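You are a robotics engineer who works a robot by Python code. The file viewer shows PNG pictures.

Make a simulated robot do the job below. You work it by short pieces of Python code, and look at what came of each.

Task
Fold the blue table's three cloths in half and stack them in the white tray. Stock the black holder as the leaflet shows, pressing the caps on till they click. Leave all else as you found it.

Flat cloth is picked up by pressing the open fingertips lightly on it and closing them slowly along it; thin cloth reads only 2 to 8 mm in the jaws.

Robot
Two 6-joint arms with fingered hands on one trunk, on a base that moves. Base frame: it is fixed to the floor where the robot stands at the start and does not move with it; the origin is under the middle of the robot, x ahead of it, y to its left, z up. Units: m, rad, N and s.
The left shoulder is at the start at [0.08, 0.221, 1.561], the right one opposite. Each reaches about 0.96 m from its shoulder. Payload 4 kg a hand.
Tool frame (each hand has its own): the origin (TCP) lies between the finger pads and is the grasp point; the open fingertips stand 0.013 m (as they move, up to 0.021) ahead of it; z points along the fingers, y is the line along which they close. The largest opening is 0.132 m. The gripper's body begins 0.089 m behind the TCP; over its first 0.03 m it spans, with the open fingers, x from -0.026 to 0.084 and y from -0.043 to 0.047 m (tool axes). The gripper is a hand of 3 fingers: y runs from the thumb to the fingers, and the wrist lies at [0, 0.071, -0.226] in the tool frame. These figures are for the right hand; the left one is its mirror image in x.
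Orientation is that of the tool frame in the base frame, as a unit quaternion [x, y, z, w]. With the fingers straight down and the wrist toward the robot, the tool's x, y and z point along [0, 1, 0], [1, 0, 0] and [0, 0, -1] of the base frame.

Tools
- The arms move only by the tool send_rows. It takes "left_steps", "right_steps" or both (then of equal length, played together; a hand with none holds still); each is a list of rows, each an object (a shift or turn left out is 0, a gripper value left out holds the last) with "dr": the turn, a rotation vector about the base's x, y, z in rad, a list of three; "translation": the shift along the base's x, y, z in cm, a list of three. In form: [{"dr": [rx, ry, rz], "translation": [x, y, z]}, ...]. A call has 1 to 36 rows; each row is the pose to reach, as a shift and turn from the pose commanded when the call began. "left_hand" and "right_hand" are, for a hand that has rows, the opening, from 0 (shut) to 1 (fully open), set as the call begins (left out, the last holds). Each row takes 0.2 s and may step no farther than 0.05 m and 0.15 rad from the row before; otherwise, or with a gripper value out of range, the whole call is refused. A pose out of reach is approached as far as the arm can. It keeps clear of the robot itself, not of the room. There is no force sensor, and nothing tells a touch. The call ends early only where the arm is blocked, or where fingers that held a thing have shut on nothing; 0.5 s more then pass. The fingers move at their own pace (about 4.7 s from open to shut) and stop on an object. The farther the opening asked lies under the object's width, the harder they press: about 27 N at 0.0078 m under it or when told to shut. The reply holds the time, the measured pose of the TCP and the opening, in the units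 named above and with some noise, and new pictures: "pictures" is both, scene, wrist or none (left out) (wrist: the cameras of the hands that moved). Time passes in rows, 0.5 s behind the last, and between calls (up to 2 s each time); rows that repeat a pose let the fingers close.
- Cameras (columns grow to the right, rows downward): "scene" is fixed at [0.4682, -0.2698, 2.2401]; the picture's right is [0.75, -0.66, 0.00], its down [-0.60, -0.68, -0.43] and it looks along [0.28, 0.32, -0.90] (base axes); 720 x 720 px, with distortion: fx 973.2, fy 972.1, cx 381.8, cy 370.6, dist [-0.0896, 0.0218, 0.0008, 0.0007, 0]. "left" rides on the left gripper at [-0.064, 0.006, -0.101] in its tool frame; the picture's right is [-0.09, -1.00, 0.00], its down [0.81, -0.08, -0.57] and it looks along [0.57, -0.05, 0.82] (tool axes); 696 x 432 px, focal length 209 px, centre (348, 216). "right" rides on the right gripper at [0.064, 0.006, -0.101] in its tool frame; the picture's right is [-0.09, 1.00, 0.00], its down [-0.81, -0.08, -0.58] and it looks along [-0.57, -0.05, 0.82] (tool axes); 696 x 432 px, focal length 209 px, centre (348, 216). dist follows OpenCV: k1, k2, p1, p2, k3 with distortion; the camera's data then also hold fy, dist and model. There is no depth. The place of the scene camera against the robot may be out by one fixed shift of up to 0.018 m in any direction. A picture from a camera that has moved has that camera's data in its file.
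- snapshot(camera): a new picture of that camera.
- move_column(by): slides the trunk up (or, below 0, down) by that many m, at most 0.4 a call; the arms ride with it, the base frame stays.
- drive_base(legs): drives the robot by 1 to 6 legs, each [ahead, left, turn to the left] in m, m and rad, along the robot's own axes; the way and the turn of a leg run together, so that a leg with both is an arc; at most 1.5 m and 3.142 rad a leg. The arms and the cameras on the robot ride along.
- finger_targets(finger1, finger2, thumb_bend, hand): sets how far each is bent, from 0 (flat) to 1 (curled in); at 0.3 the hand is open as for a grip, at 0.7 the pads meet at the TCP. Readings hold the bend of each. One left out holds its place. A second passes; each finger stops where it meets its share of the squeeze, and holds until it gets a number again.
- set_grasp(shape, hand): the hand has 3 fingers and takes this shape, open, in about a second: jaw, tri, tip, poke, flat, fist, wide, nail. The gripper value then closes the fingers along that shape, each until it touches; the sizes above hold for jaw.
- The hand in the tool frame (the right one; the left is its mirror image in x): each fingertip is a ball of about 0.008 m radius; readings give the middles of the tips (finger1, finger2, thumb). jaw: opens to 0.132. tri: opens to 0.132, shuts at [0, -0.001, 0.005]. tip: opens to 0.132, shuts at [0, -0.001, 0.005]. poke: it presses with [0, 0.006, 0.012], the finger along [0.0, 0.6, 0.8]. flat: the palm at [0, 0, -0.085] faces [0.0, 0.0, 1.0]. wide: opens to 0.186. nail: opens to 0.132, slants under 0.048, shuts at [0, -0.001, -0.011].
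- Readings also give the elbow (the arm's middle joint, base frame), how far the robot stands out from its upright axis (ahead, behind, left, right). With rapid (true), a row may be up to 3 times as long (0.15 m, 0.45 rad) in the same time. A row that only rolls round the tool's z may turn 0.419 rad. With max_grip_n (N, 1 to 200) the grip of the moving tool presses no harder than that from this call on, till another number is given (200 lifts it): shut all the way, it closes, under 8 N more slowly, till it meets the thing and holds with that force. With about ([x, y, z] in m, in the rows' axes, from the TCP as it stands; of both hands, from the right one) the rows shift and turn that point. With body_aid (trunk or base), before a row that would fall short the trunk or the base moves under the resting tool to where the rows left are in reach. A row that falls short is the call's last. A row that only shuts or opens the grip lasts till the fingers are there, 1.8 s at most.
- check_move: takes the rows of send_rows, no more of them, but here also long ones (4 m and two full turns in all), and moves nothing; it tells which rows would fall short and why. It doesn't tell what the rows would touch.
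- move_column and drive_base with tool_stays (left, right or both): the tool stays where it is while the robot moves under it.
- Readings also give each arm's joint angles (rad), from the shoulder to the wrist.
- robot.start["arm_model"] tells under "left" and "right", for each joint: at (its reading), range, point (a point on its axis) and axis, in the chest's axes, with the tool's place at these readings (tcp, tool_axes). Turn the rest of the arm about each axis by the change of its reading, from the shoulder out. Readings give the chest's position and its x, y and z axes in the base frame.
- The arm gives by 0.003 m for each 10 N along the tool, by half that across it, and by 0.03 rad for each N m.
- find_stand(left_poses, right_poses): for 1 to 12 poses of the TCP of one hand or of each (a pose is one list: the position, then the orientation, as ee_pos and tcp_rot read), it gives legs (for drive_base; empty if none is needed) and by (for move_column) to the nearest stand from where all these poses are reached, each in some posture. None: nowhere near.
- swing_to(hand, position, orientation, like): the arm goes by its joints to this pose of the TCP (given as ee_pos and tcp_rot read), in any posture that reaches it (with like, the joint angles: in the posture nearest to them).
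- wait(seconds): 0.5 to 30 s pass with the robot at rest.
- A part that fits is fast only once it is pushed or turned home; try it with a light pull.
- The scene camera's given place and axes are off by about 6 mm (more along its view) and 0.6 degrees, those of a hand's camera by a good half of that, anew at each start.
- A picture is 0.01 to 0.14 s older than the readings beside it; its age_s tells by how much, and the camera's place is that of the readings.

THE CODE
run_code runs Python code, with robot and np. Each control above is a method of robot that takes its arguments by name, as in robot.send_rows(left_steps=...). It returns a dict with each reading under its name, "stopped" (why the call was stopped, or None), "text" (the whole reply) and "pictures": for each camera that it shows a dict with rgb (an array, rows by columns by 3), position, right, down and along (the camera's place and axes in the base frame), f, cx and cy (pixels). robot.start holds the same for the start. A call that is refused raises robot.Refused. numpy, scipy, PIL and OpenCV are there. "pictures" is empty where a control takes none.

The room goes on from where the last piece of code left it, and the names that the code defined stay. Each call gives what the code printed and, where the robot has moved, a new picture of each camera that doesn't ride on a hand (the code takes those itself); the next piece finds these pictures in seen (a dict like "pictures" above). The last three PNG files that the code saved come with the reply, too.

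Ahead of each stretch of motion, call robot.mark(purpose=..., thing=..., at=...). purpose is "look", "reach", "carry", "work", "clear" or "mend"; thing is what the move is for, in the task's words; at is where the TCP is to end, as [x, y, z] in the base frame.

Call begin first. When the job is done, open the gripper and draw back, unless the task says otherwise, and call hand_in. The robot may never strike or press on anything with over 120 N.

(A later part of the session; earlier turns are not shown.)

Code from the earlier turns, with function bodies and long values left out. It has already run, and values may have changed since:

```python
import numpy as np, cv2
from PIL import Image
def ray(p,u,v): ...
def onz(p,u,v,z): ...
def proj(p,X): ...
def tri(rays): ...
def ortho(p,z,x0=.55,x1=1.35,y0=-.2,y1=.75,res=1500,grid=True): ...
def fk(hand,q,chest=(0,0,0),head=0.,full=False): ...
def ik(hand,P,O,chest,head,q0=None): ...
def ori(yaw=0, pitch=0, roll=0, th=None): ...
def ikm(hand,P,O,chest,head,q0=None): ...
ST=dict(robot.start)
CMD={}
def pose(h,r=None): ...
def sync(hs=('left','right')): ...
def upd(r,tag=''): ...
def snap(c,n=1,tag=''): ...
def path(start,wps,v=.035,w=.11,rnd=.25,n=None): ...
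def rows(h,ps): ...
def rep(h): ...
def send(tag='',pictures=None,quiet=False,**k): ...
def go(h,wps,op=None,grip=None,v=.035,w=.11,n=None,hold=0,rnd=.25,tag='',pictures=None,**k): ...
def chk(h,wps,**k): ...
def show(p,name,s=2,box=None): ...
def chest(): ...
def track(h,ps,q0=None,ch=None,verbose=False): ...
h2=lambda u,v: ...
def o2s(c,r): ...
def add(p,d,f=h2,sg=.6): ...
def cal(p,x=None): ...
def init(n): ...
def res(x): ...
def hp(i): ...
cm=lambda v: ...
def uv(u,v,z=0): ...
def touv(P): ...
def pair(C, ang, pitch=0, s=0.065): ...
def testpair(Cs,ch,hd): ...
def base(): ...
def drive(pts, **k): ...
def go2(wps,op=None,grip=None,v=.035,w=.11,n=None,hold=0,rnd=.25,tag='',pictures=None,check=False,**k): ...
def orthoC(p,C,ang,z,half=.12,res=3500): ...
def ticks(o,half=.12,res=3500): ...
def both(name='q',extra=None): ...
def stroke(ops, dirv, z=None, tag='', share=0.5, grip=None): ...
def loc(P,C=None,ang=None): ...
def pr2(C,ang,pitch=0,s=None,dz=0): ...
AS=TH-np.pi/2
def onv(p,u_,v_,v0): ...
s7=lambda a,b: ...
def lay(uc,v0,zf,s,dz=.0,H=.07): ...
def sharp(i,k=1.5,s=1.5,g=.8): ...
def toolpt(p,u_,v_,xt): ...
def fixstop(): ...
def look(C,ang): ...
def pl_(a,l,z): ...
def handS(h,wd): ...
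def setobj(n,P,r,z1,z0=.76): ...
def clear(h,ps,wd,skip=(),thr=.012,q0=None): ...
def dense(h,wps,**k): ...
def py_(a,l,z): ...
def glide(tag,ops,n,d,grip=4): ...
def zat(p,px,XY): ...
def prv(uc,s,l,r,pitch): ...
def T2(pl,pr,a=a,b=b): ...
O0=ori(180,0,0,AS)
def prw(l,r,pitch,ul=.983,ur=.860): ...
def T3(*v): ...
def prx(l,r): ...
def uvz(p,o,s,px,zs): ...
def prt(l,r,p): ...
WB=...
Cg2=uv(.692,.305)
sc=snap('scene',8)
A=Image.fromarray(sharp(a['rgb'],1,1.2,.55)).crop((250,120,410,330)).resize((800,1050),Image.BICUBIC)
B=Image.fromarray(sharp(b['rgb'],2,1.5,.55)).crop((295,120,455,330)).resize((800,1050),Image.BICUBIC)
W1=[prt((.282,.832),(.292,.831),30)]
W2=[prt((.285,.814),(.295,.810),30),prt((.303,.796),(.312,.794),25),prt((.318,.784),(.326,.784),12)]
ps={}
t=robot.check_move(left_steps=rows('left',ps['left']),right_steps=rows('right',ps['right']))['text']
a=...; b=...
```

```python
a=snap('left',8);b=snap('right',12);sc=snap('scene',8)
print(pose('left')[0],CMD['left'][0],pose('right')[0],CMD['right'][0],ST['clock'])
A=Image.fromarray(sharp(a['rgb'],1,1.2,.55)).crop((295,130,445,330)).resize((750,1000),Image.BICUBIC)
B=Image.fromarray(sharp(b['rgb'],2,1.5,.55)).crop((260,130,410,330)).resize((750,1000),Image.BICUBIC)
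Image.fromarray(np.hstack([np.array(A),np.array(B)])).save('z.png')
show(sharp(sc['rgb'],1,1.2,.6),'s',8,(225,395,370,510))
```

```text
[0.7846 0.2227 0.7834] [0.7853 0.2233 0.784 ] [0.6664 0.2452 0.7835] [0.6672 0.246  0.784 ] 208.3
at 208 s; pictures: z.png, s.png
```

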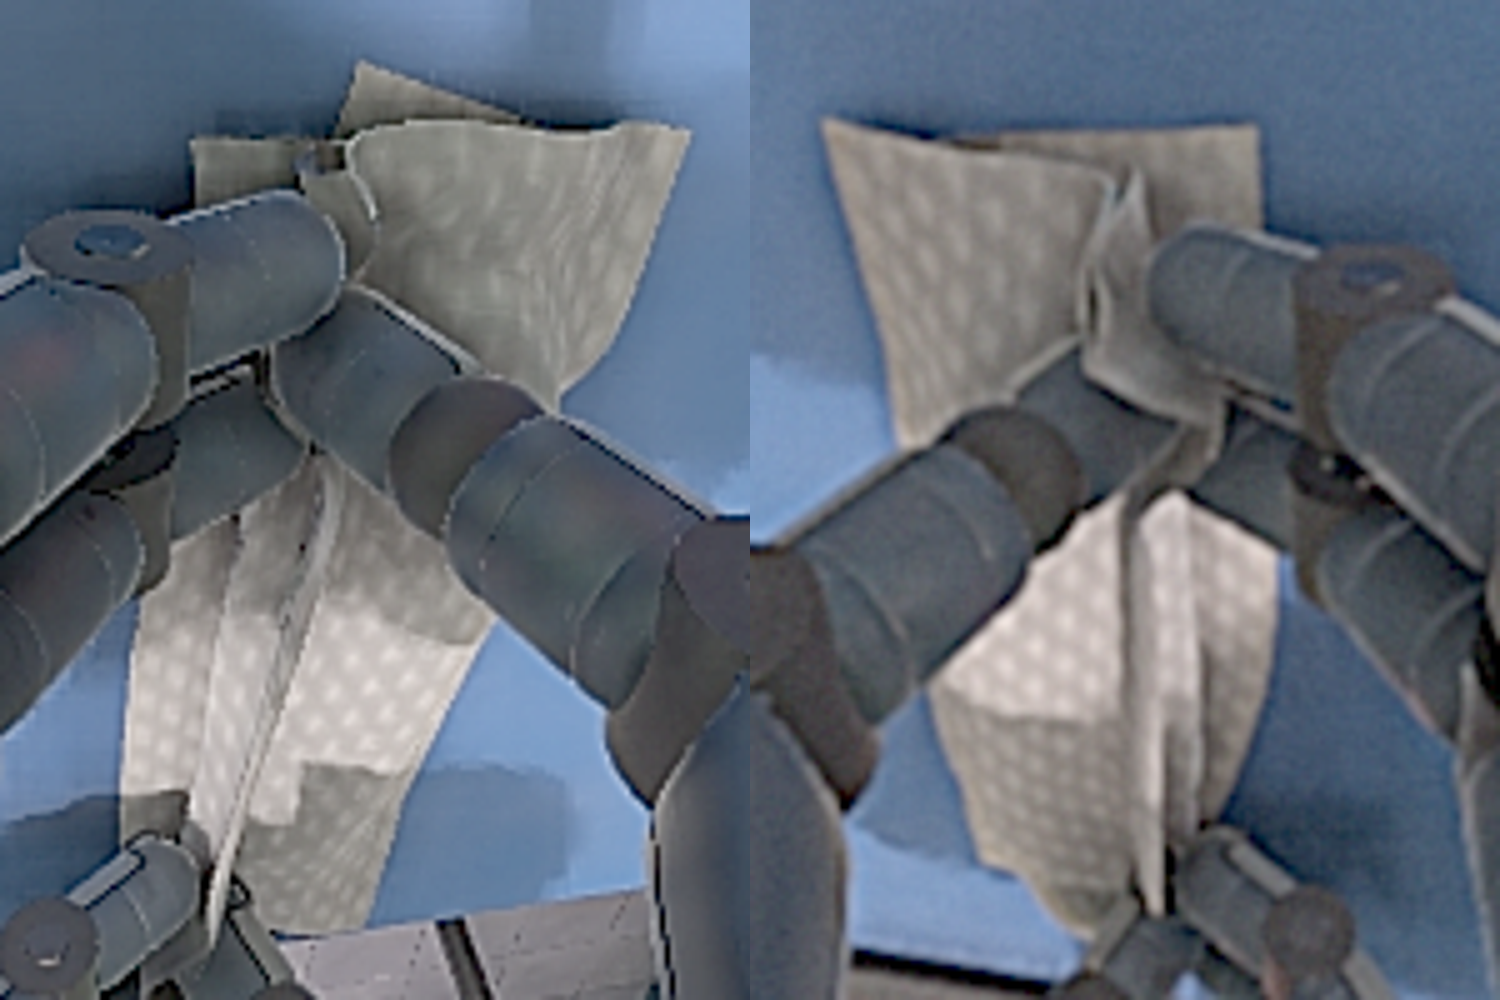

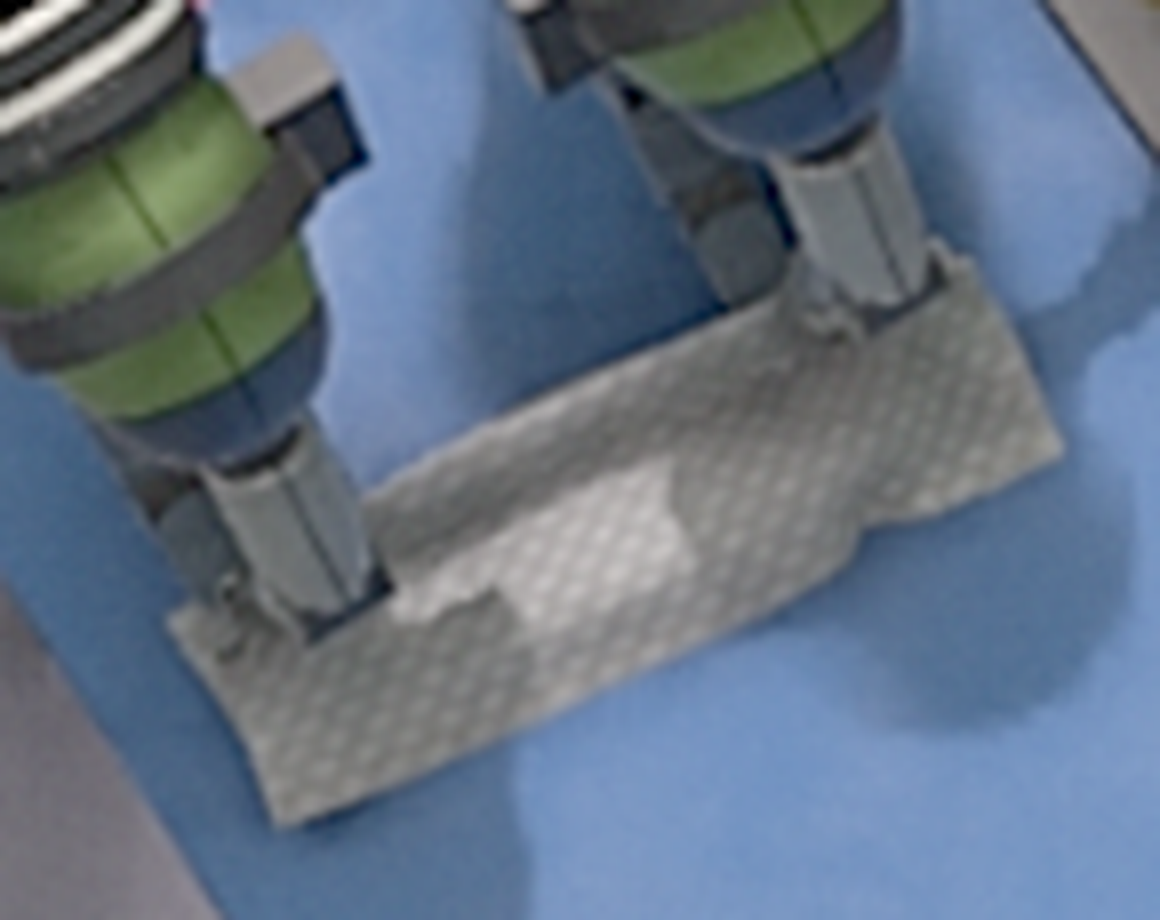

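```python
s_=.060
robot.mark(purpose='mend',thing='grey cloth',at=[float(x) for x in uv(.752,.296,.80)])
go2([prt((.296,.785),(.305,.785),4)],v=.008,w=.06,check=True,tag='gb5');fixstop()
go2([prt((.296,.790),(.305,.790),0),prt((.296,.797),(.305,.797),0)],n=7,op=.044/.132,grip=200,tag='gb6');fixstop()
a,b=look(Cg2,AS)
```

```text
left t=209.6 P [0.7822 0.2012 0.7841] err mm [-0.4 -0.3 -0.9] rot [ 0.002  0.002 -0.001] w 0.0 q [-0.42  0.58  0.71 -0.5  -0.62 -2.41] stop None
right t=209.6 P [0.6638 0.2254 0.7848] err mm [-0.8  0.2 -0.2] rot [ 0.002 -0.    -0.003] w 0.0 q [-0.19  0.39  1.03 -0.22 -0.66 -2.83] stop None
left t=211.8 P [0.782  0.2008 0.7956] err mm [-0.6 -0.7 -1.4] rot [-0.004  0.    -0.001] w 0.044 q [-0.4   0.61  0.7  -0.41 -0.69 -2.5 ] stop None
right t=211.8 P [0.6638 0.2249 0.7959] err mm [-0.8 -0.3 -1.1] rot [ 0.002 -0.006 -0.003] w 0.044 q [-0.18  0.42  1.02 -0.17 -0.76 -2.87] stop None
left [0.0098 0.0595] 0.7956 0.044 [ 0.0304  0.0301 -0.0312]
right [ 0.0004 -0.0608] 0.7959 0.044 [ 0.0303  0.0293 -0.0308]
at 212 s; pictures: scene, q.png, cmp2.png
```

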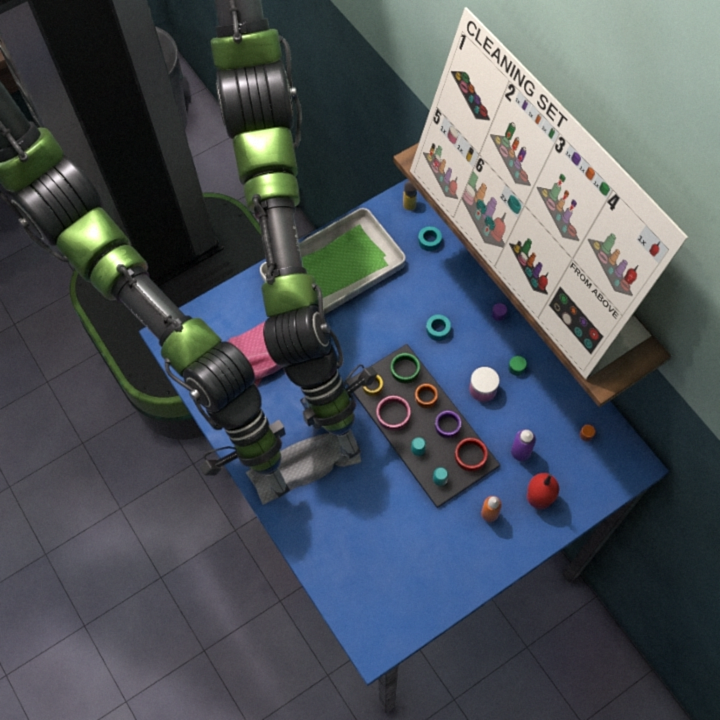

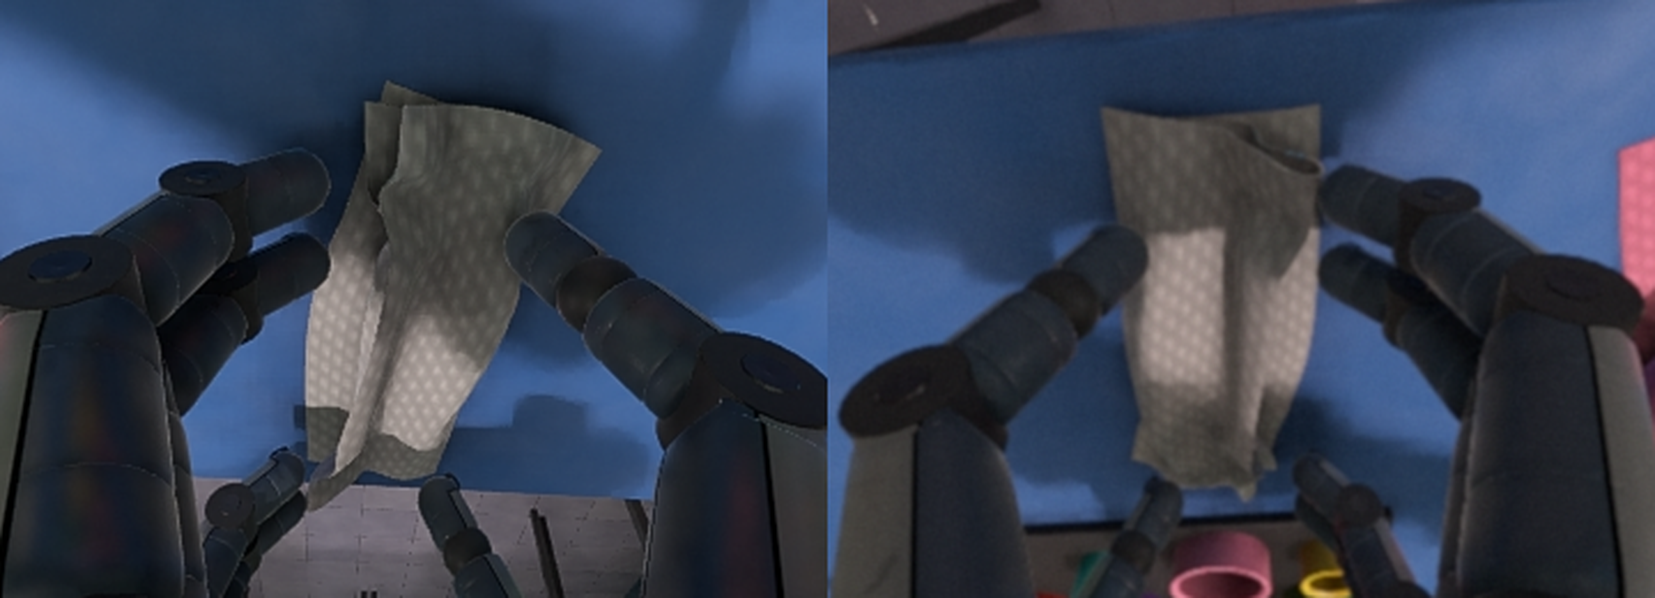

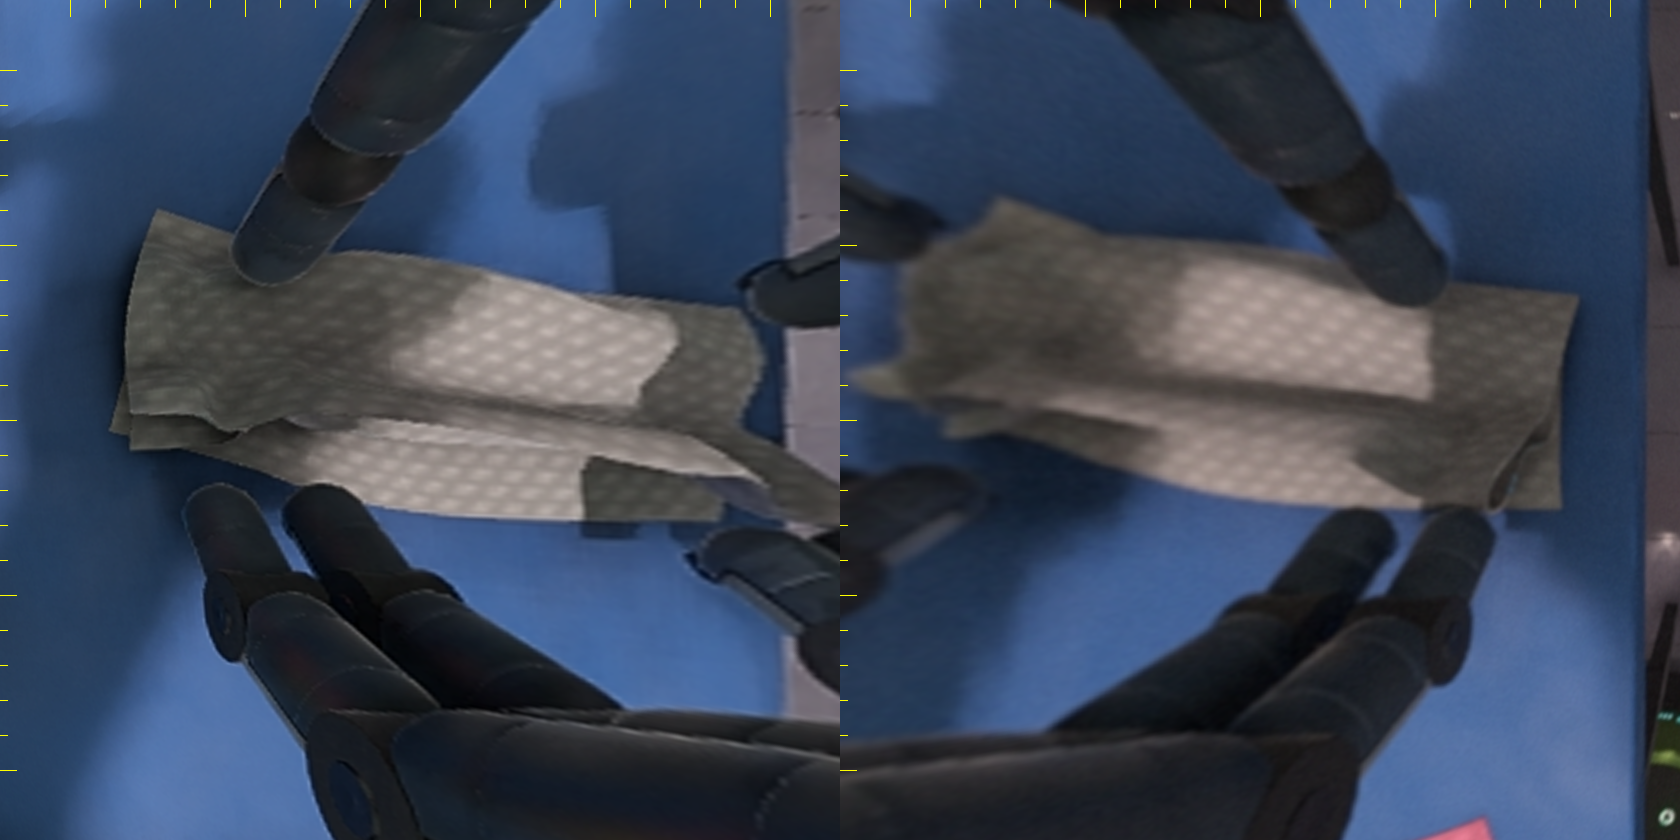

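```python
A2=np.array([np.cos(AS),np.sin(AS),0]);L2_=np.array([-np.sin(AS),np.cos(AS),0])
def pg(a_,l_,z): return np.array([Cg2[0],Cg2[1],z])+a_*A2+l_*L2_
robot.mark(purpose='mend',thing='grey cloth',at=[float(x) for x in pg(.0075,-.015,.7728)])
pl=path(CMD['left'],[(pg(.006,.09,.815),O0),(pg(.004,.112,.82),O0)],n=9)
prr=path(CMD['right'],[(pg(.003,-.05,.812),O0),(pg(.0075,-.015,.803),O0),(pg(.0075,-.015,.7728),O0)],n=11,rnd=.12);pl+=[pl[-1]]*2
clear('left',pl,.044,thr=.02)
send('gb7',left=pl,right=prr,right_hand=.030/.132);fixstop();print(ST['right_fingertips'])
a,b=look(Cg2,AS)
```

```text
left clearance {'holder': (0.0129, 10, 12)}
left t=215.4 P [0.8346 0.1997 0.8198] err mm [-0.3 -0.4 -0.2] rot [-0.004  0.    -0.001] w 0.044 q [-0.32  0.49  0.98 -0.28 -0.82 -2.7 ] stop None
right t=215.4 P [0.7082 0.2112 0.7755] err mm [-0.2 -1.   2.7] rot [ 0.004 -0.006 -0.001] w 0.03 q [-0.26  0.53  0.78 -0.27 -0.65 -2.72] stop None
[[0.0123, 0.0231, 0.0047], [-0.0119, 0.0236, 0.005], [0.0005, -0.0254, 0.0041]]
left [0.0044 0.1118] 0.8198 0.044 [ 0.0304  0.0301 -0.0312]
right [ 0.0085 -0.0151] 0.7755 0.03 [ 0.0231  0.0236 -0.0254]
at 215 s; pictures: scene, q.png, cmp2.png
```

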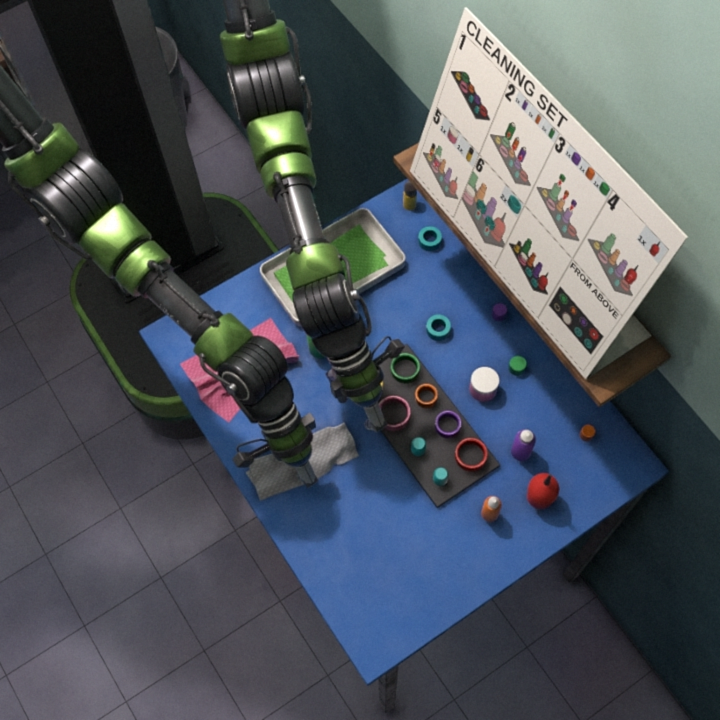

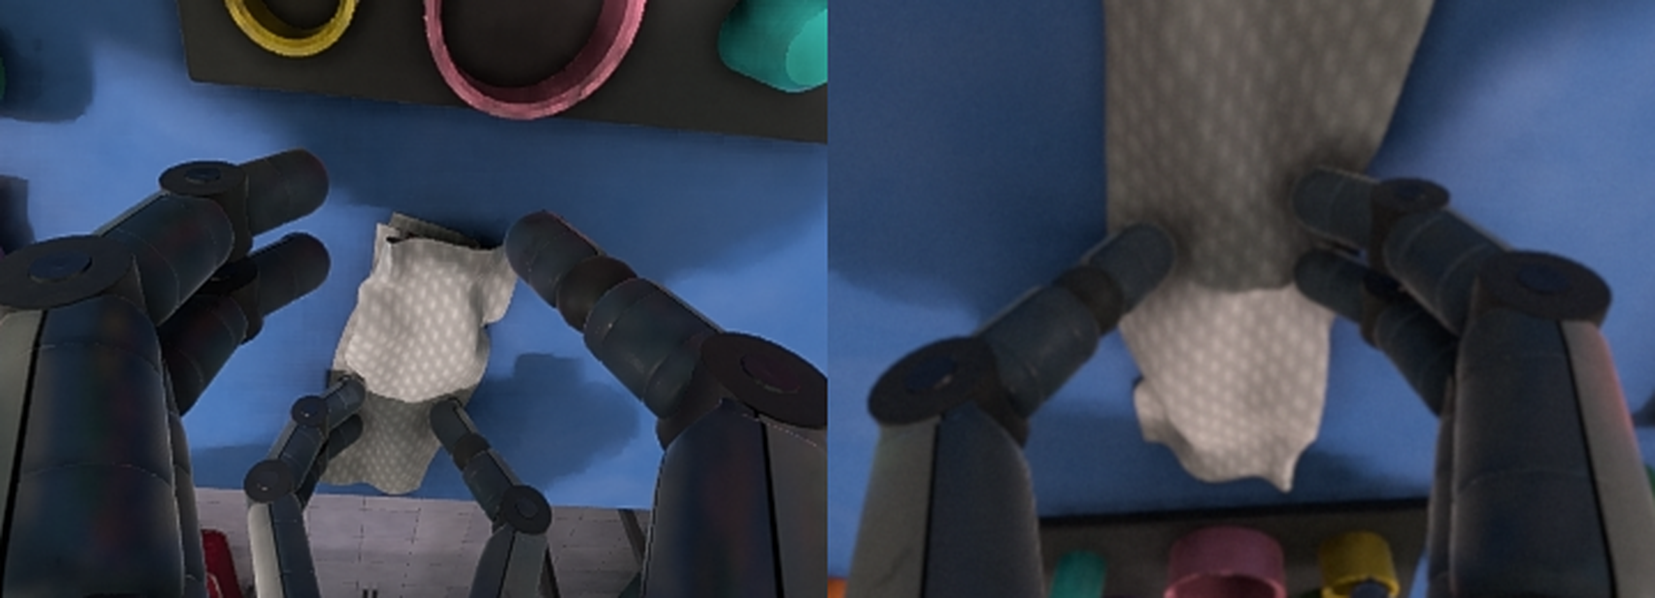

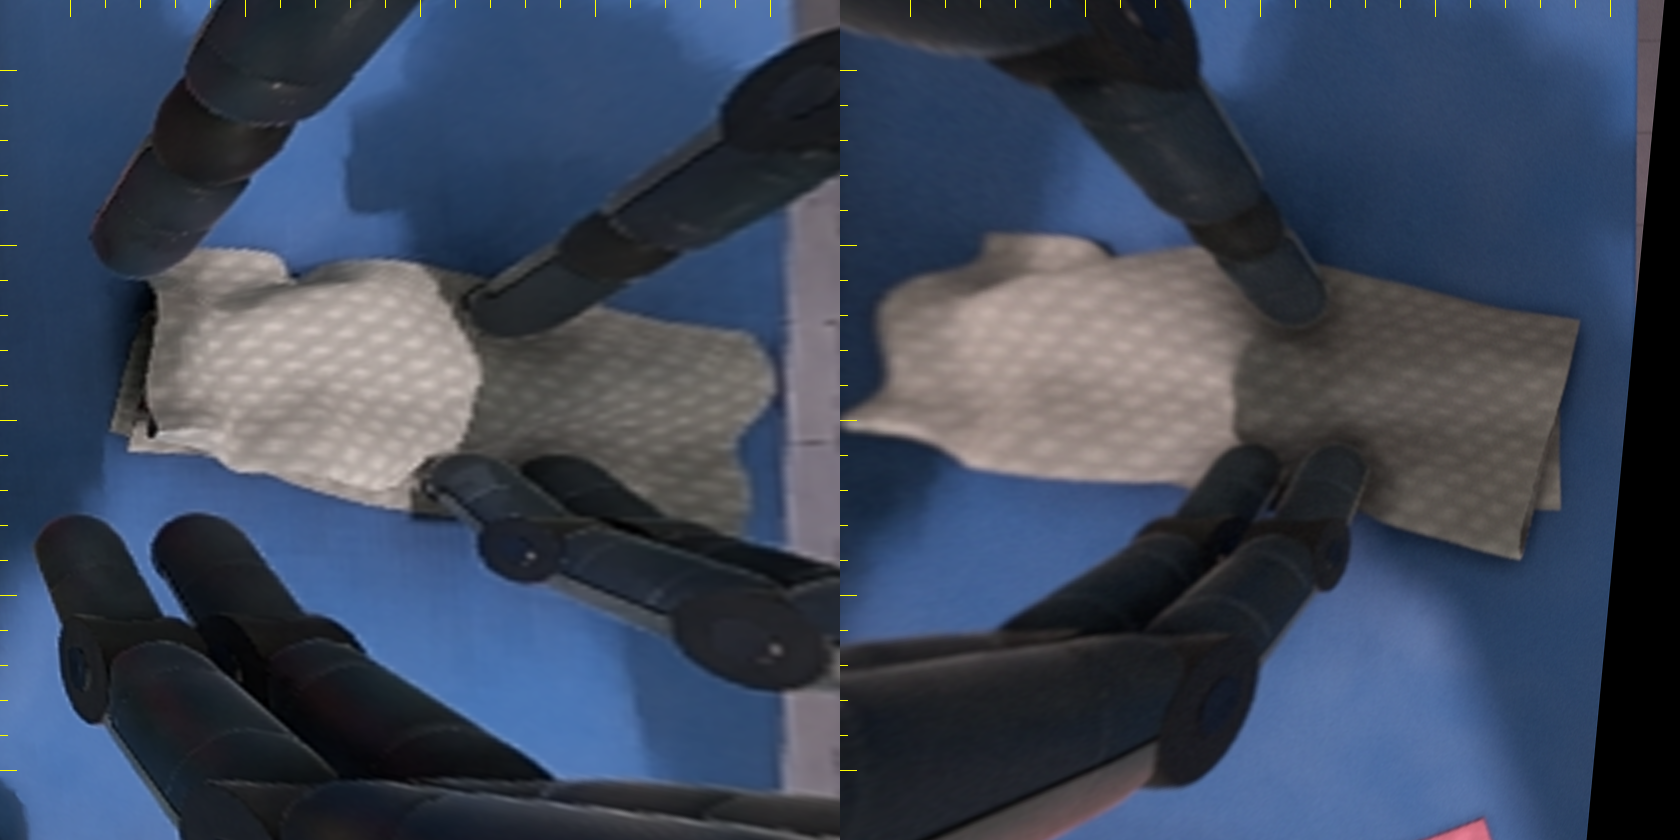

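```python
def tipz(w): return np.interp(w,[0,.02,.04,.055,.132],[.0035,.0043,.005,.005,.005]),np.interp(w,[0,.02,.04,.055,.132],[.0015,.0027,.0038,.0042,.004])
def tippose(fn,a_t,l_,w,zt,zf,ang=AS):
    # pose from the thumb ball's place (a_t,l_), the height of the thumb ball centre zt and of the finger balls zf
    f,t=tipz(w);sp=w+.0165
    pit=-np.degrees(np.arcsin((zf-zt+(f-t))/sp));O=ori(180,pit,0,ang)
    return fn(a_t,l_,zt)-O@np.array([0,-(w/2+.0085),t]),O
def stroke(fn,l_,a0,a1,w0,w1,zt,zf,n=None,ang=AS):
    n=n or int(np.ceil(abs(w1-w0)/.0056));ps=[]
    for i in range(n):
        t=(i+1)/n;ps.append(tippose(fn,a0+(a1-a0)*t,l_,w0+(w1-w0)*t,zt,zf,ang))
    return ps
ps=[tippose(pg,.033,-.015,.030,.7697,.7775)]
track('right',ps+stroke(pg,-.015,.033,.135,.030,.132,.7697,.770,n=10))
robot.mark(purpose='mend',thing='grey cloth',at=[float(x) for x in pg(.03,-.015,.777)])
send('gb8',right=ps*2,quiet=True);fixstop()
ps=stroke(pg,-.015,.033,.078,.030,.075,.7697,.7775);ps+=[ps[-1]]
send('gb9',right=ps,right_hand=.075/.132);fixstop();print(ST['right_fingertips'])
a,b=look(Cg2+.02*A2,AS)
```

```text
right n 11 max err 0.0139 min margin 0.18 last q [-0.24  0.84  0.21 -0.42 -0.36 -2.56] max dq 0.42
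Traceback (most recent call last):
  File "code117", line 16, in <module>
    send('gb8',right=ps*2,quiet=True);fixstop()
    ~~~~^^^^^^^^^^^^^^^^^^^^^^^^^^^^^
  File "code7", line 59, in send
    r=upd(robot.send_rows(**a),tag)
          ~~~~~~~~~~~~~~~^^^^^
Refused: row 1 steps farther than a row can; nothing moved
at 215 s; pictures: scene
```

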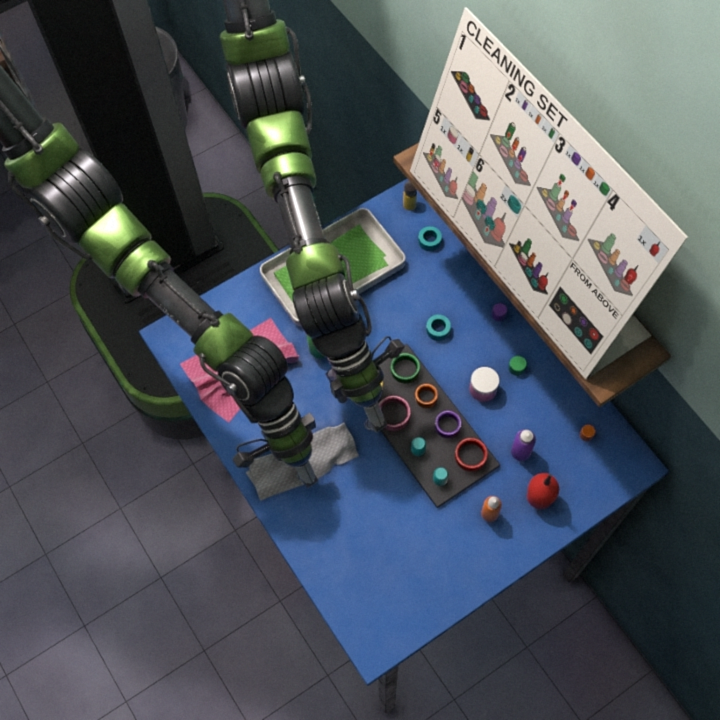

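```python
test=[tippose(pg,.033,-.015,.030,.7697,.7755)]+stroke(pg,-.015,.033,.078,.030,.075,.7697,.776,n=4)+stroke(pg,-.015,.078,.135,.075,.132,.7697,.770,n=4)
for cz in(1.431,1.39,1.35,1.31):
    ch=(np.r_[chest()[0][:2],cz],chest()[1]);print(cz)
    track('right',test,ch=ch)
    track('right',[(pg(.04,-.065,.774),O0),(pg(.06,-.065,.774),O0),(pg(.02,-.065,.945),O0)],ch=ch)
    track('left',[(pg(.04,.065,.774),O0),(pg(.06,.065,.774),O0),(pg(.02,.065,.945),O0)],ch=ch)
```

```text
1.431
right n 9 max err 0.0138 min margin 0.18 last q [-0.24  0.84  0.21 -0.42 -0.36 -2.56] max dq 0.14
right n 3 max err 0.0061 min margin 0.04 last q [-0.17  0.48  1.36 -0.12 -1.15 -2.96] max dq 1.15
left n 3 max err 0.0275 min margin 0.18 last q [-0.38  0.59  1.19 -0.27 -1.13 -2.72] max dq 0.97
1.39
right n 9 max err 0.0000 min margin 0.18 last q [-0.24  0.77  0.48 -0.28 -0.59 -2.72] max dq 0.1
right n 3 max err 0.0000 min margin 0.03 last q [-0.17  0.51  1.44 -0.11 -1.26 -2.98] max dq 0.8
left n 3 max err 0.0086 min margin 0.18 last q [-0.38  0.6   1.27 -0.26 -1.23 -2.75] max dq 1.06
1.35
right n 9 max err 0.0000 min margin 0.15 last q [-0.24  0.68  0.76 -0.22 -0.78 -2.8 ] max dq 0.06
right n 3 max err 0.0000 min margin 0.01 last q [-0.17  0.54  1.5  -0.11 -1.35 -2.99] max dq 0.64
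left n 3 max err 0.0000 min margin 0.23 last q [-0.38  0.63  1.34 -0.25 -1.32 -2.78] max dq 0.8
1.31
right n 9 max err 0.0000 min margin 0.13 last q [-0.24  0.65  0.93 -0.19 -0.92 -2.84] max dq 0.06
right n 3 max err 0.0000 min margin 0.00 last q [-0.17  0.58  1.55 -0.11 -1.45 -3.  ] max dq 0.54
left n 3 max err 0.0000 min margin 0.20 last q [-0.38  0.67  1.4  -0.25 -1.41 -2.8 ] max dq 0.62
at 215 s; pictures: none, as the robot has not moved
```

```python
go('right',[tippose(pg,.033,-.015,.030,.7745,.7805)],n=3,tag='gb8');fixstop()
r=upd(robot.move_column(by=-.06,tool_stays='both'),'col');print(r['stopped'],chest());sync()
rep('right');print(loc(pose('right')[0],Cg2,AS))
go('right',[tippose(pg,.033,-.015,.030,.7695,.7755)],n=2,tag='gb8');fixstop()
ps=stroke(pg,-.015,.033,.078,.030,.075,.7695,.776);ps+=[ps[-1]]
send('gb9',right=ps,right_hand=.075/.132);fixstop();print(ST['right_fingertips'])
a,b=look(Cg2+.02*A2,AS)
```

```text
right t=217.6 P [0.7074 0.2084 0.7815] err mm [-0.6 -1.   0.1] rot [-0.004 -0.004 -0.002] w 0.03 q [-0.25  0.69  0.55 -0.19 -0.71 -2.78] stop None
None (array([0.869 , 0.8675, 1.373 ]), np.float64(-1.695622662520581))
right t=219.1 P [0.7072 0.2105 0.782 ] err mm [0. 0. 0.] rot [0. 0. 0.] w 0.03 q [-0.25  0.58  0.92 -0.15 -0.97 -2.84] stop None
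[ 0.0093 -0.016 ]
right t=219.9 P [0.7076 0.2079 0.7786] err mm [-0.4 -1.5  2.2] rot [ 0.001  0.006 -0.001] w 0.03 q [-0.25  0.6   0.87 -0.16 -0.95 -2.83] stop None
right t=222.0 P [0.7056 0.1855 0.7786] err mm [ 0.3 -1.9  1.3] rot [-0.     0.003  0.003] w 0.0736 q [-0.25  0.62  0.83 -0.19 -0.85 -2.82] stop None
[[0.0127, 0.045, 0.005], [-0.0115, 0.0453, 0.0052], [0.0, -0.0461, 0.0042]]
left [-0.0152  0.1114] 0.8196 0.044 [ 0.0304  0.0301 -0.0312]
right [ 0.0143 -0.0145] 0.7786 0.0736 [ 0.045   0.0453 -0.0461]
at 222 s; pictures: scene, q.png, cmp2.png
```

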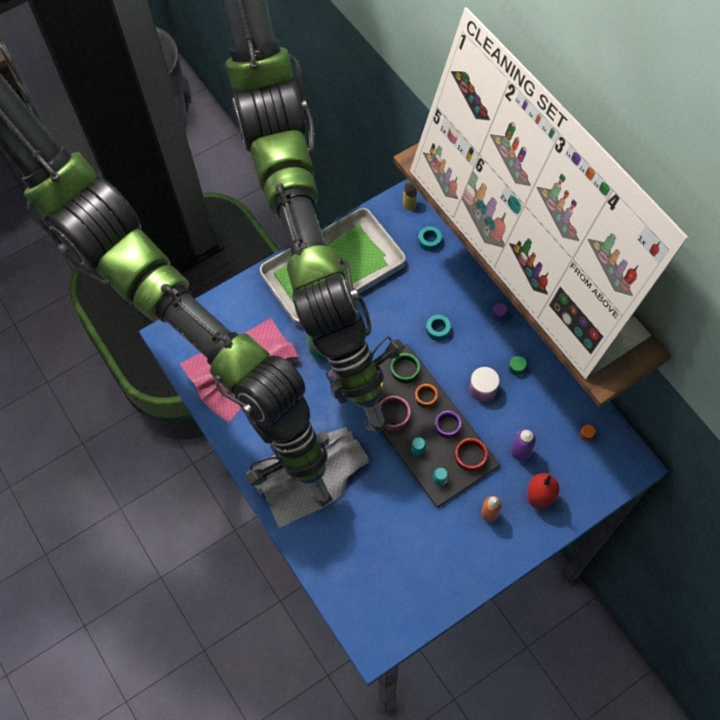

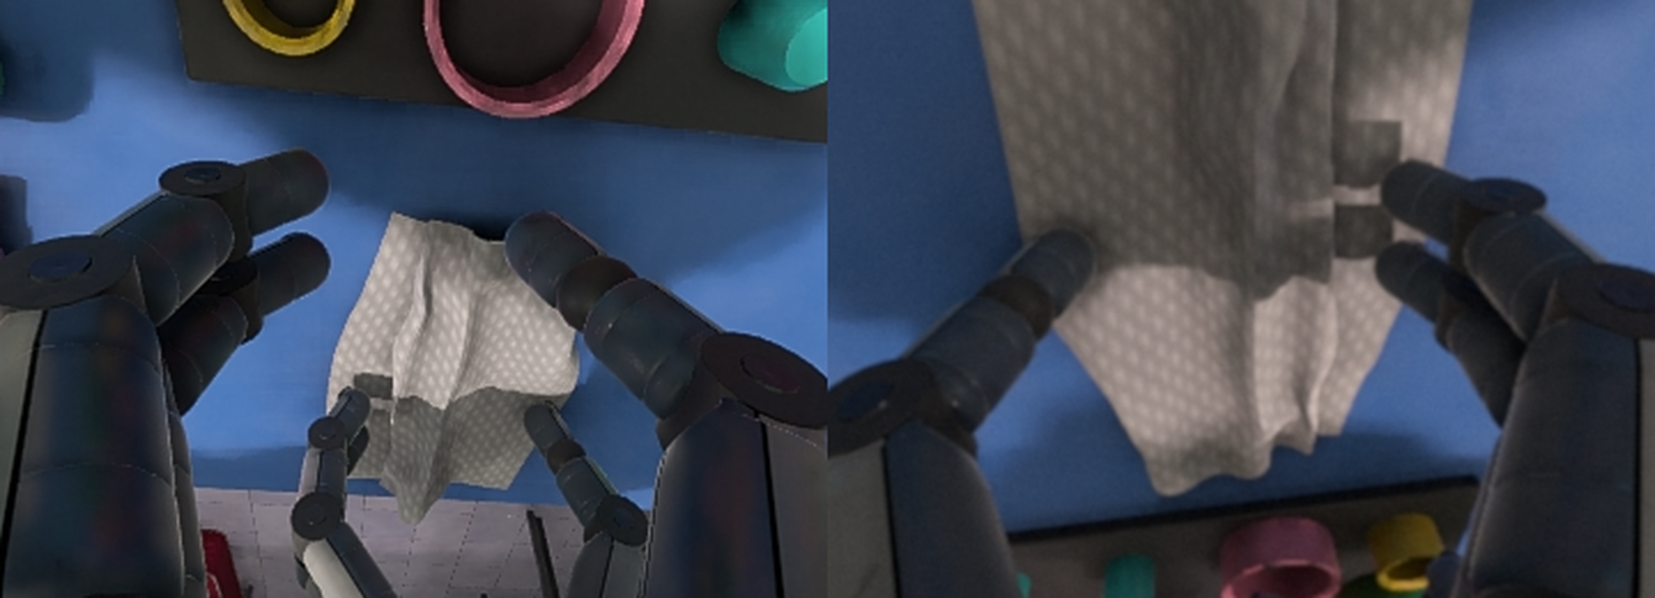

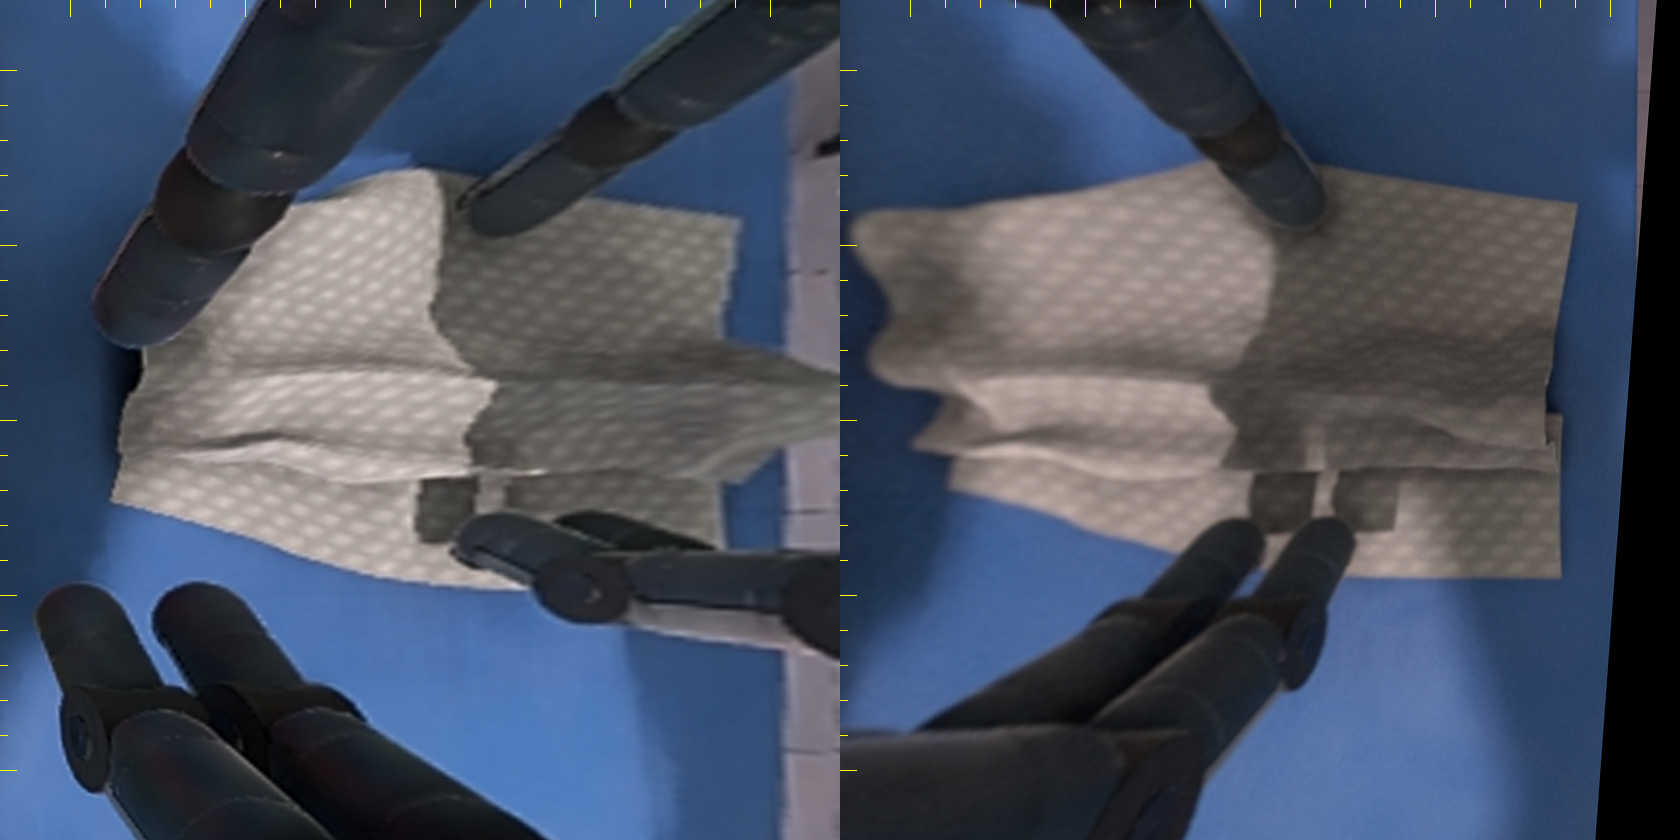

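```python
go('right',[tippose(pg,.078,-.015,.074,.7693,.7688)],n=3,tag='gb10');fixstop()
ps=stroke(pg,-.015,.078,.088,.074,.130,.7693,.7688);ps+=[ps[-1]]
robot.mark(purpose='mend',thing='grey cloth',at=[float(x) for x in ps[-1][0]])
send('gb11',right=ps,right_hand=.130/.132);fixstop();print(ST['right_fingertips'])
Cg3=Cg2+.012*A2
a,b=look(Cg3,AS)
```

```text
right t=223.2 P [0.7056 0.1869 0.7745] err mm [ 0.3 -0.5  0.9] rot [0.007 0.006 0.005] w 0.0716 q [-0.26  0.56  0.91 -0.23 -0.81 -2.79] stop None
right t=225.8 P [0.7073 0.2043 0.7736] err mm [-0.2 -0.9  0. ] rot [0.003 0.006 0.005] w 0.13 q [-0.26  0.49  1.02 -0.23 -0.84 -2.79] stop None
[[0.0117, 0.074, 0.0057], [-0.012, 0.0733, 0.0057], [-0.0004, -0.075, 0.0035]]
left [-0.0074  0.1115] 0.8197 0.044 [ 0.0304  0.0301 -0.0312]
right [ 0.0035 -0.0151] 0.7736 0.13 [ 0.074   0.0733 -0.075 ]
at 226 s; pictures: scene, q.png, cmp2.png
```

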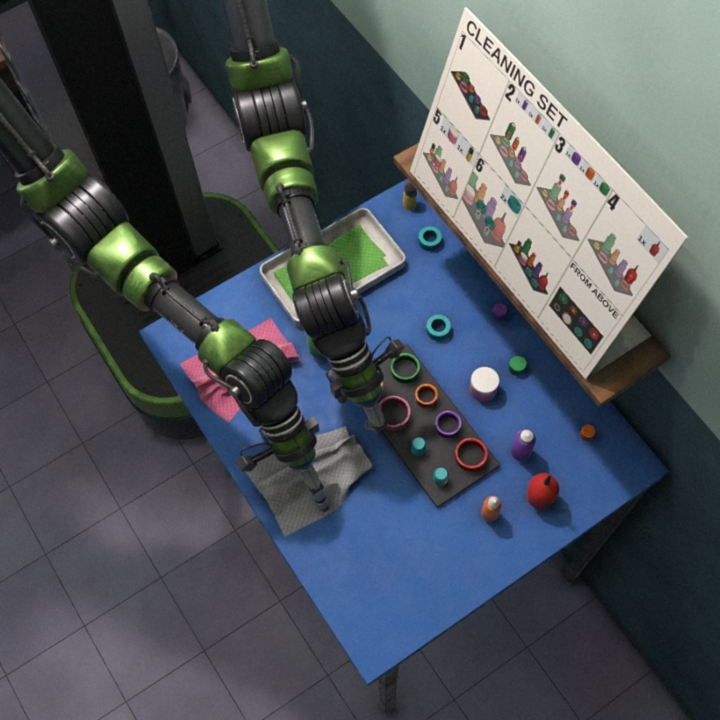

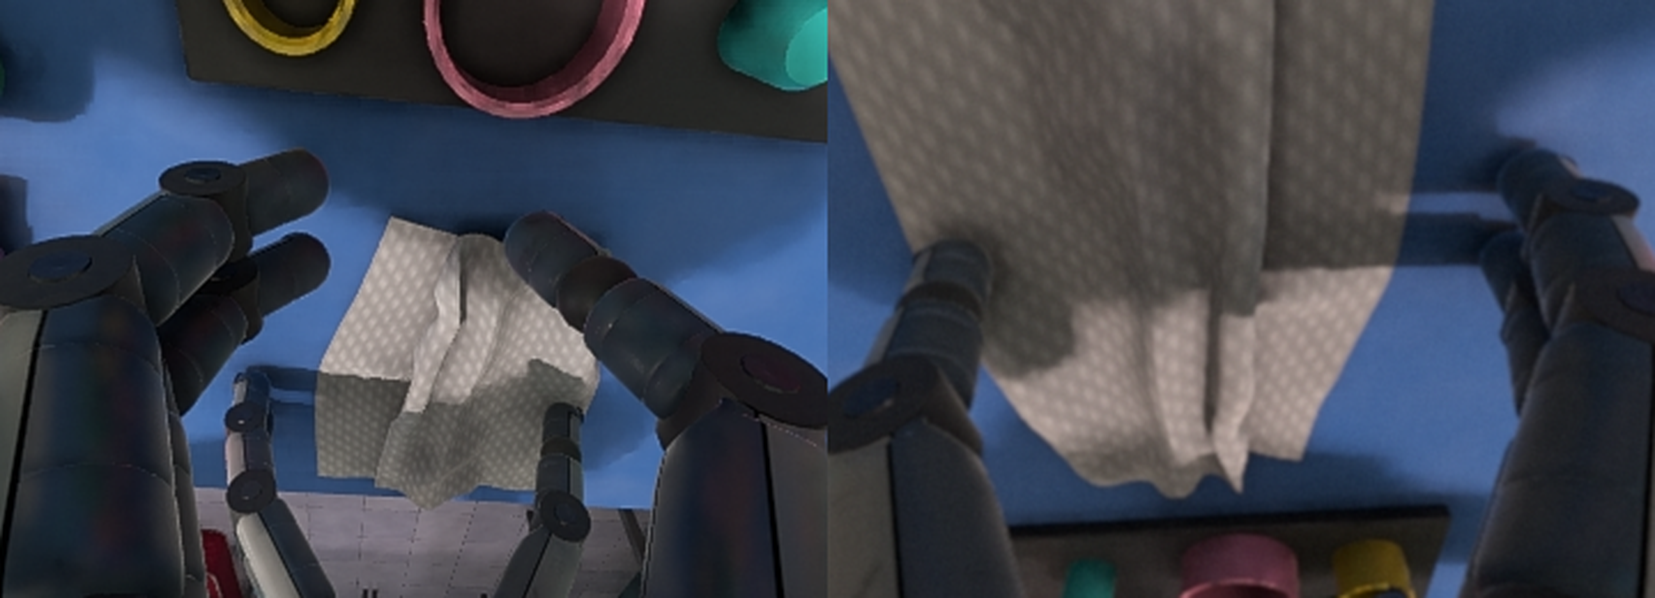

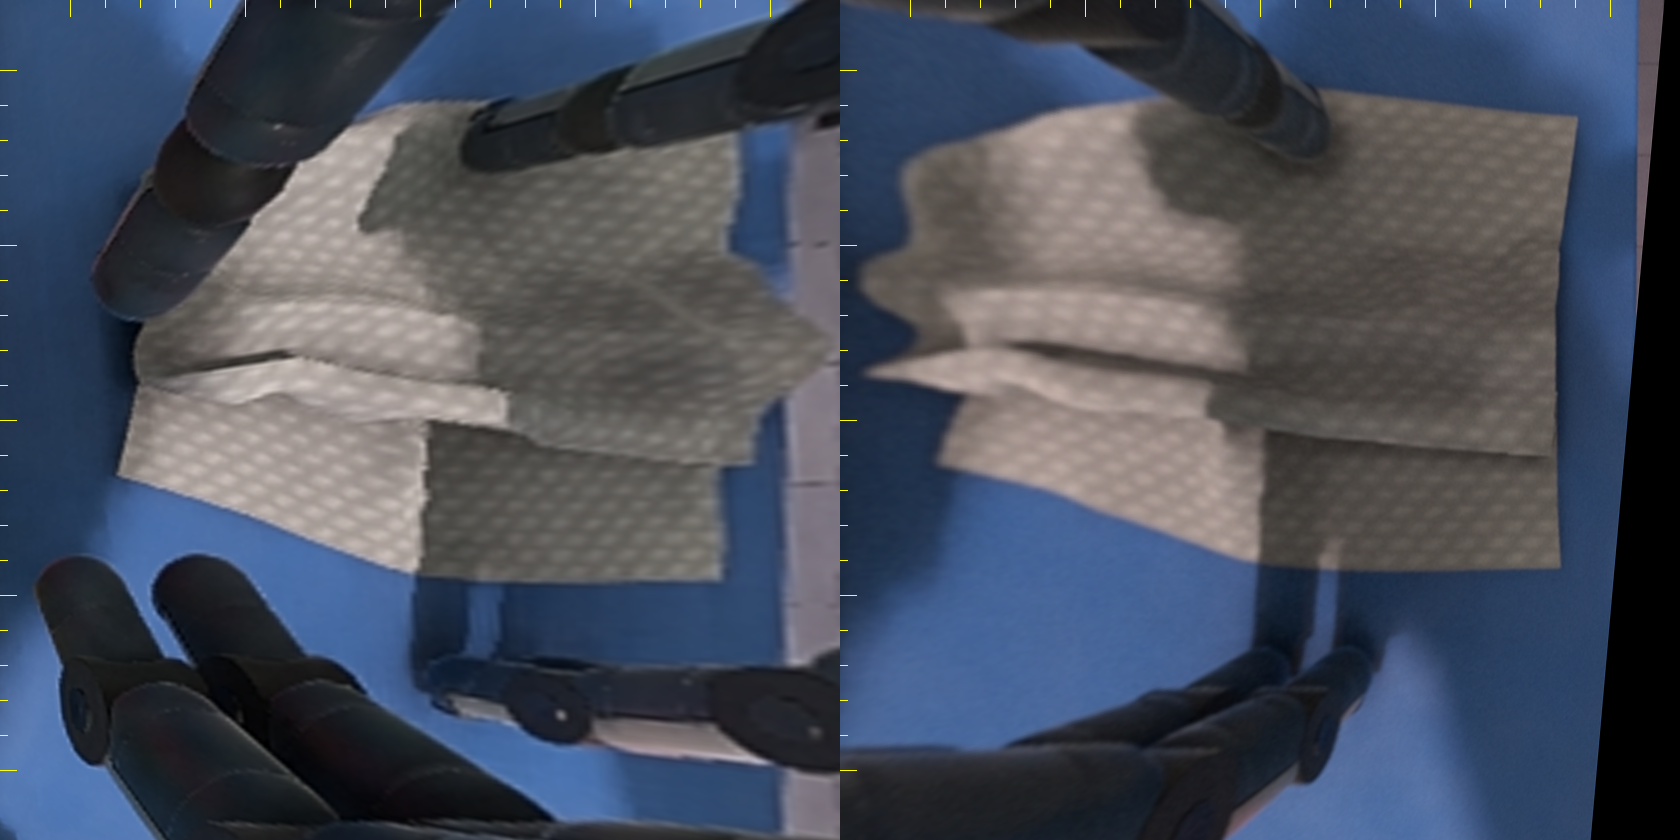

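```python
def pg(a_,l_,z): return np.array([Cg3[0],Cg3[1],z])+a_*A2+l_*L2_
PR=tippose(pg,.076,-.056,.088,.7693,.7672);PL=tippose(pg,.062,.058,.056,.7690,.7668)
up=lambda p,d:(p[0]+np.array([0,0,d]),p[1])
robot.mark(purpose='mend',thing='grey cloth',at=[float(x) for x in PL[0]])
send('gb12',right=[up(CMD['right'],.012)],quiet=True);fixstop()
prr=path(CMD['right'],[up(PR,.016),PR],n=11,rnd=.12)
pl=path(CMD['left'],[up(PL,.045),up(PL,.02),PL],n=11,rnd=.12)
track('left',pl);track('right',prr);clear('left',pl,.056,thr=.02,skip=('table',))
send('gb13',left=pl,right=prr,right_hand=.088/.132,left_hand=.056/.132);fixstop();print(ST['right_fingertips'],ST['left_fingertips'])
a,b=look(Cg3,AS)
```

```text
left n 11 max err 0.0000 min margin 0.25 last q [-0.39  0.7   0.64 -0.4  -0.7  -2.53] max dq 0.06
right n 11 max err 0.0000 min margin 0.12 last q [-0.18  0.53  0.94 -0.17 -0.78 -2.88] max dq 0.02
left clearance {'holder': (0.0134, 0, 12)}
left t=229.9 P [0.7762 0.1734 0.7751] err mm [-1.  -0.1  2.6] rot [ 0.007 -0.004 -0.001] w 0.056 q [-0.39  0.69  0.68 -0.39 -0.73 -2.54] stop None
right t=229.9 P [0.6646 0.1874 0.775 ] err mm [ 0.3 -2.1  2.2] rot [ 0.004 -0.001  0.003] w 0.088 q [-0.18  0.53  0.96 -0.16 -0.79 -2.89] stop None
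[[0.0122, 0.0519, 0.0048], [-0.012, 0.053, 0.0049], [-0.0005, -0.0532, 0.0044]] [[-0.0122, 0.0363, 0.0049], [0.0122, 0.0369, 0.005], [0.0002, -0.0373, 0.0038]]
left [0.0257 0.0571] 0.7751 0.056 [ 0.0363  0.0369 -0.0373]
right [ 0.0255 -0.0554] 0.775 0.088 [ 0.0519  0.053  -0.0532]
at 230 s; pictures: scene, q.png, cmp2.png
```

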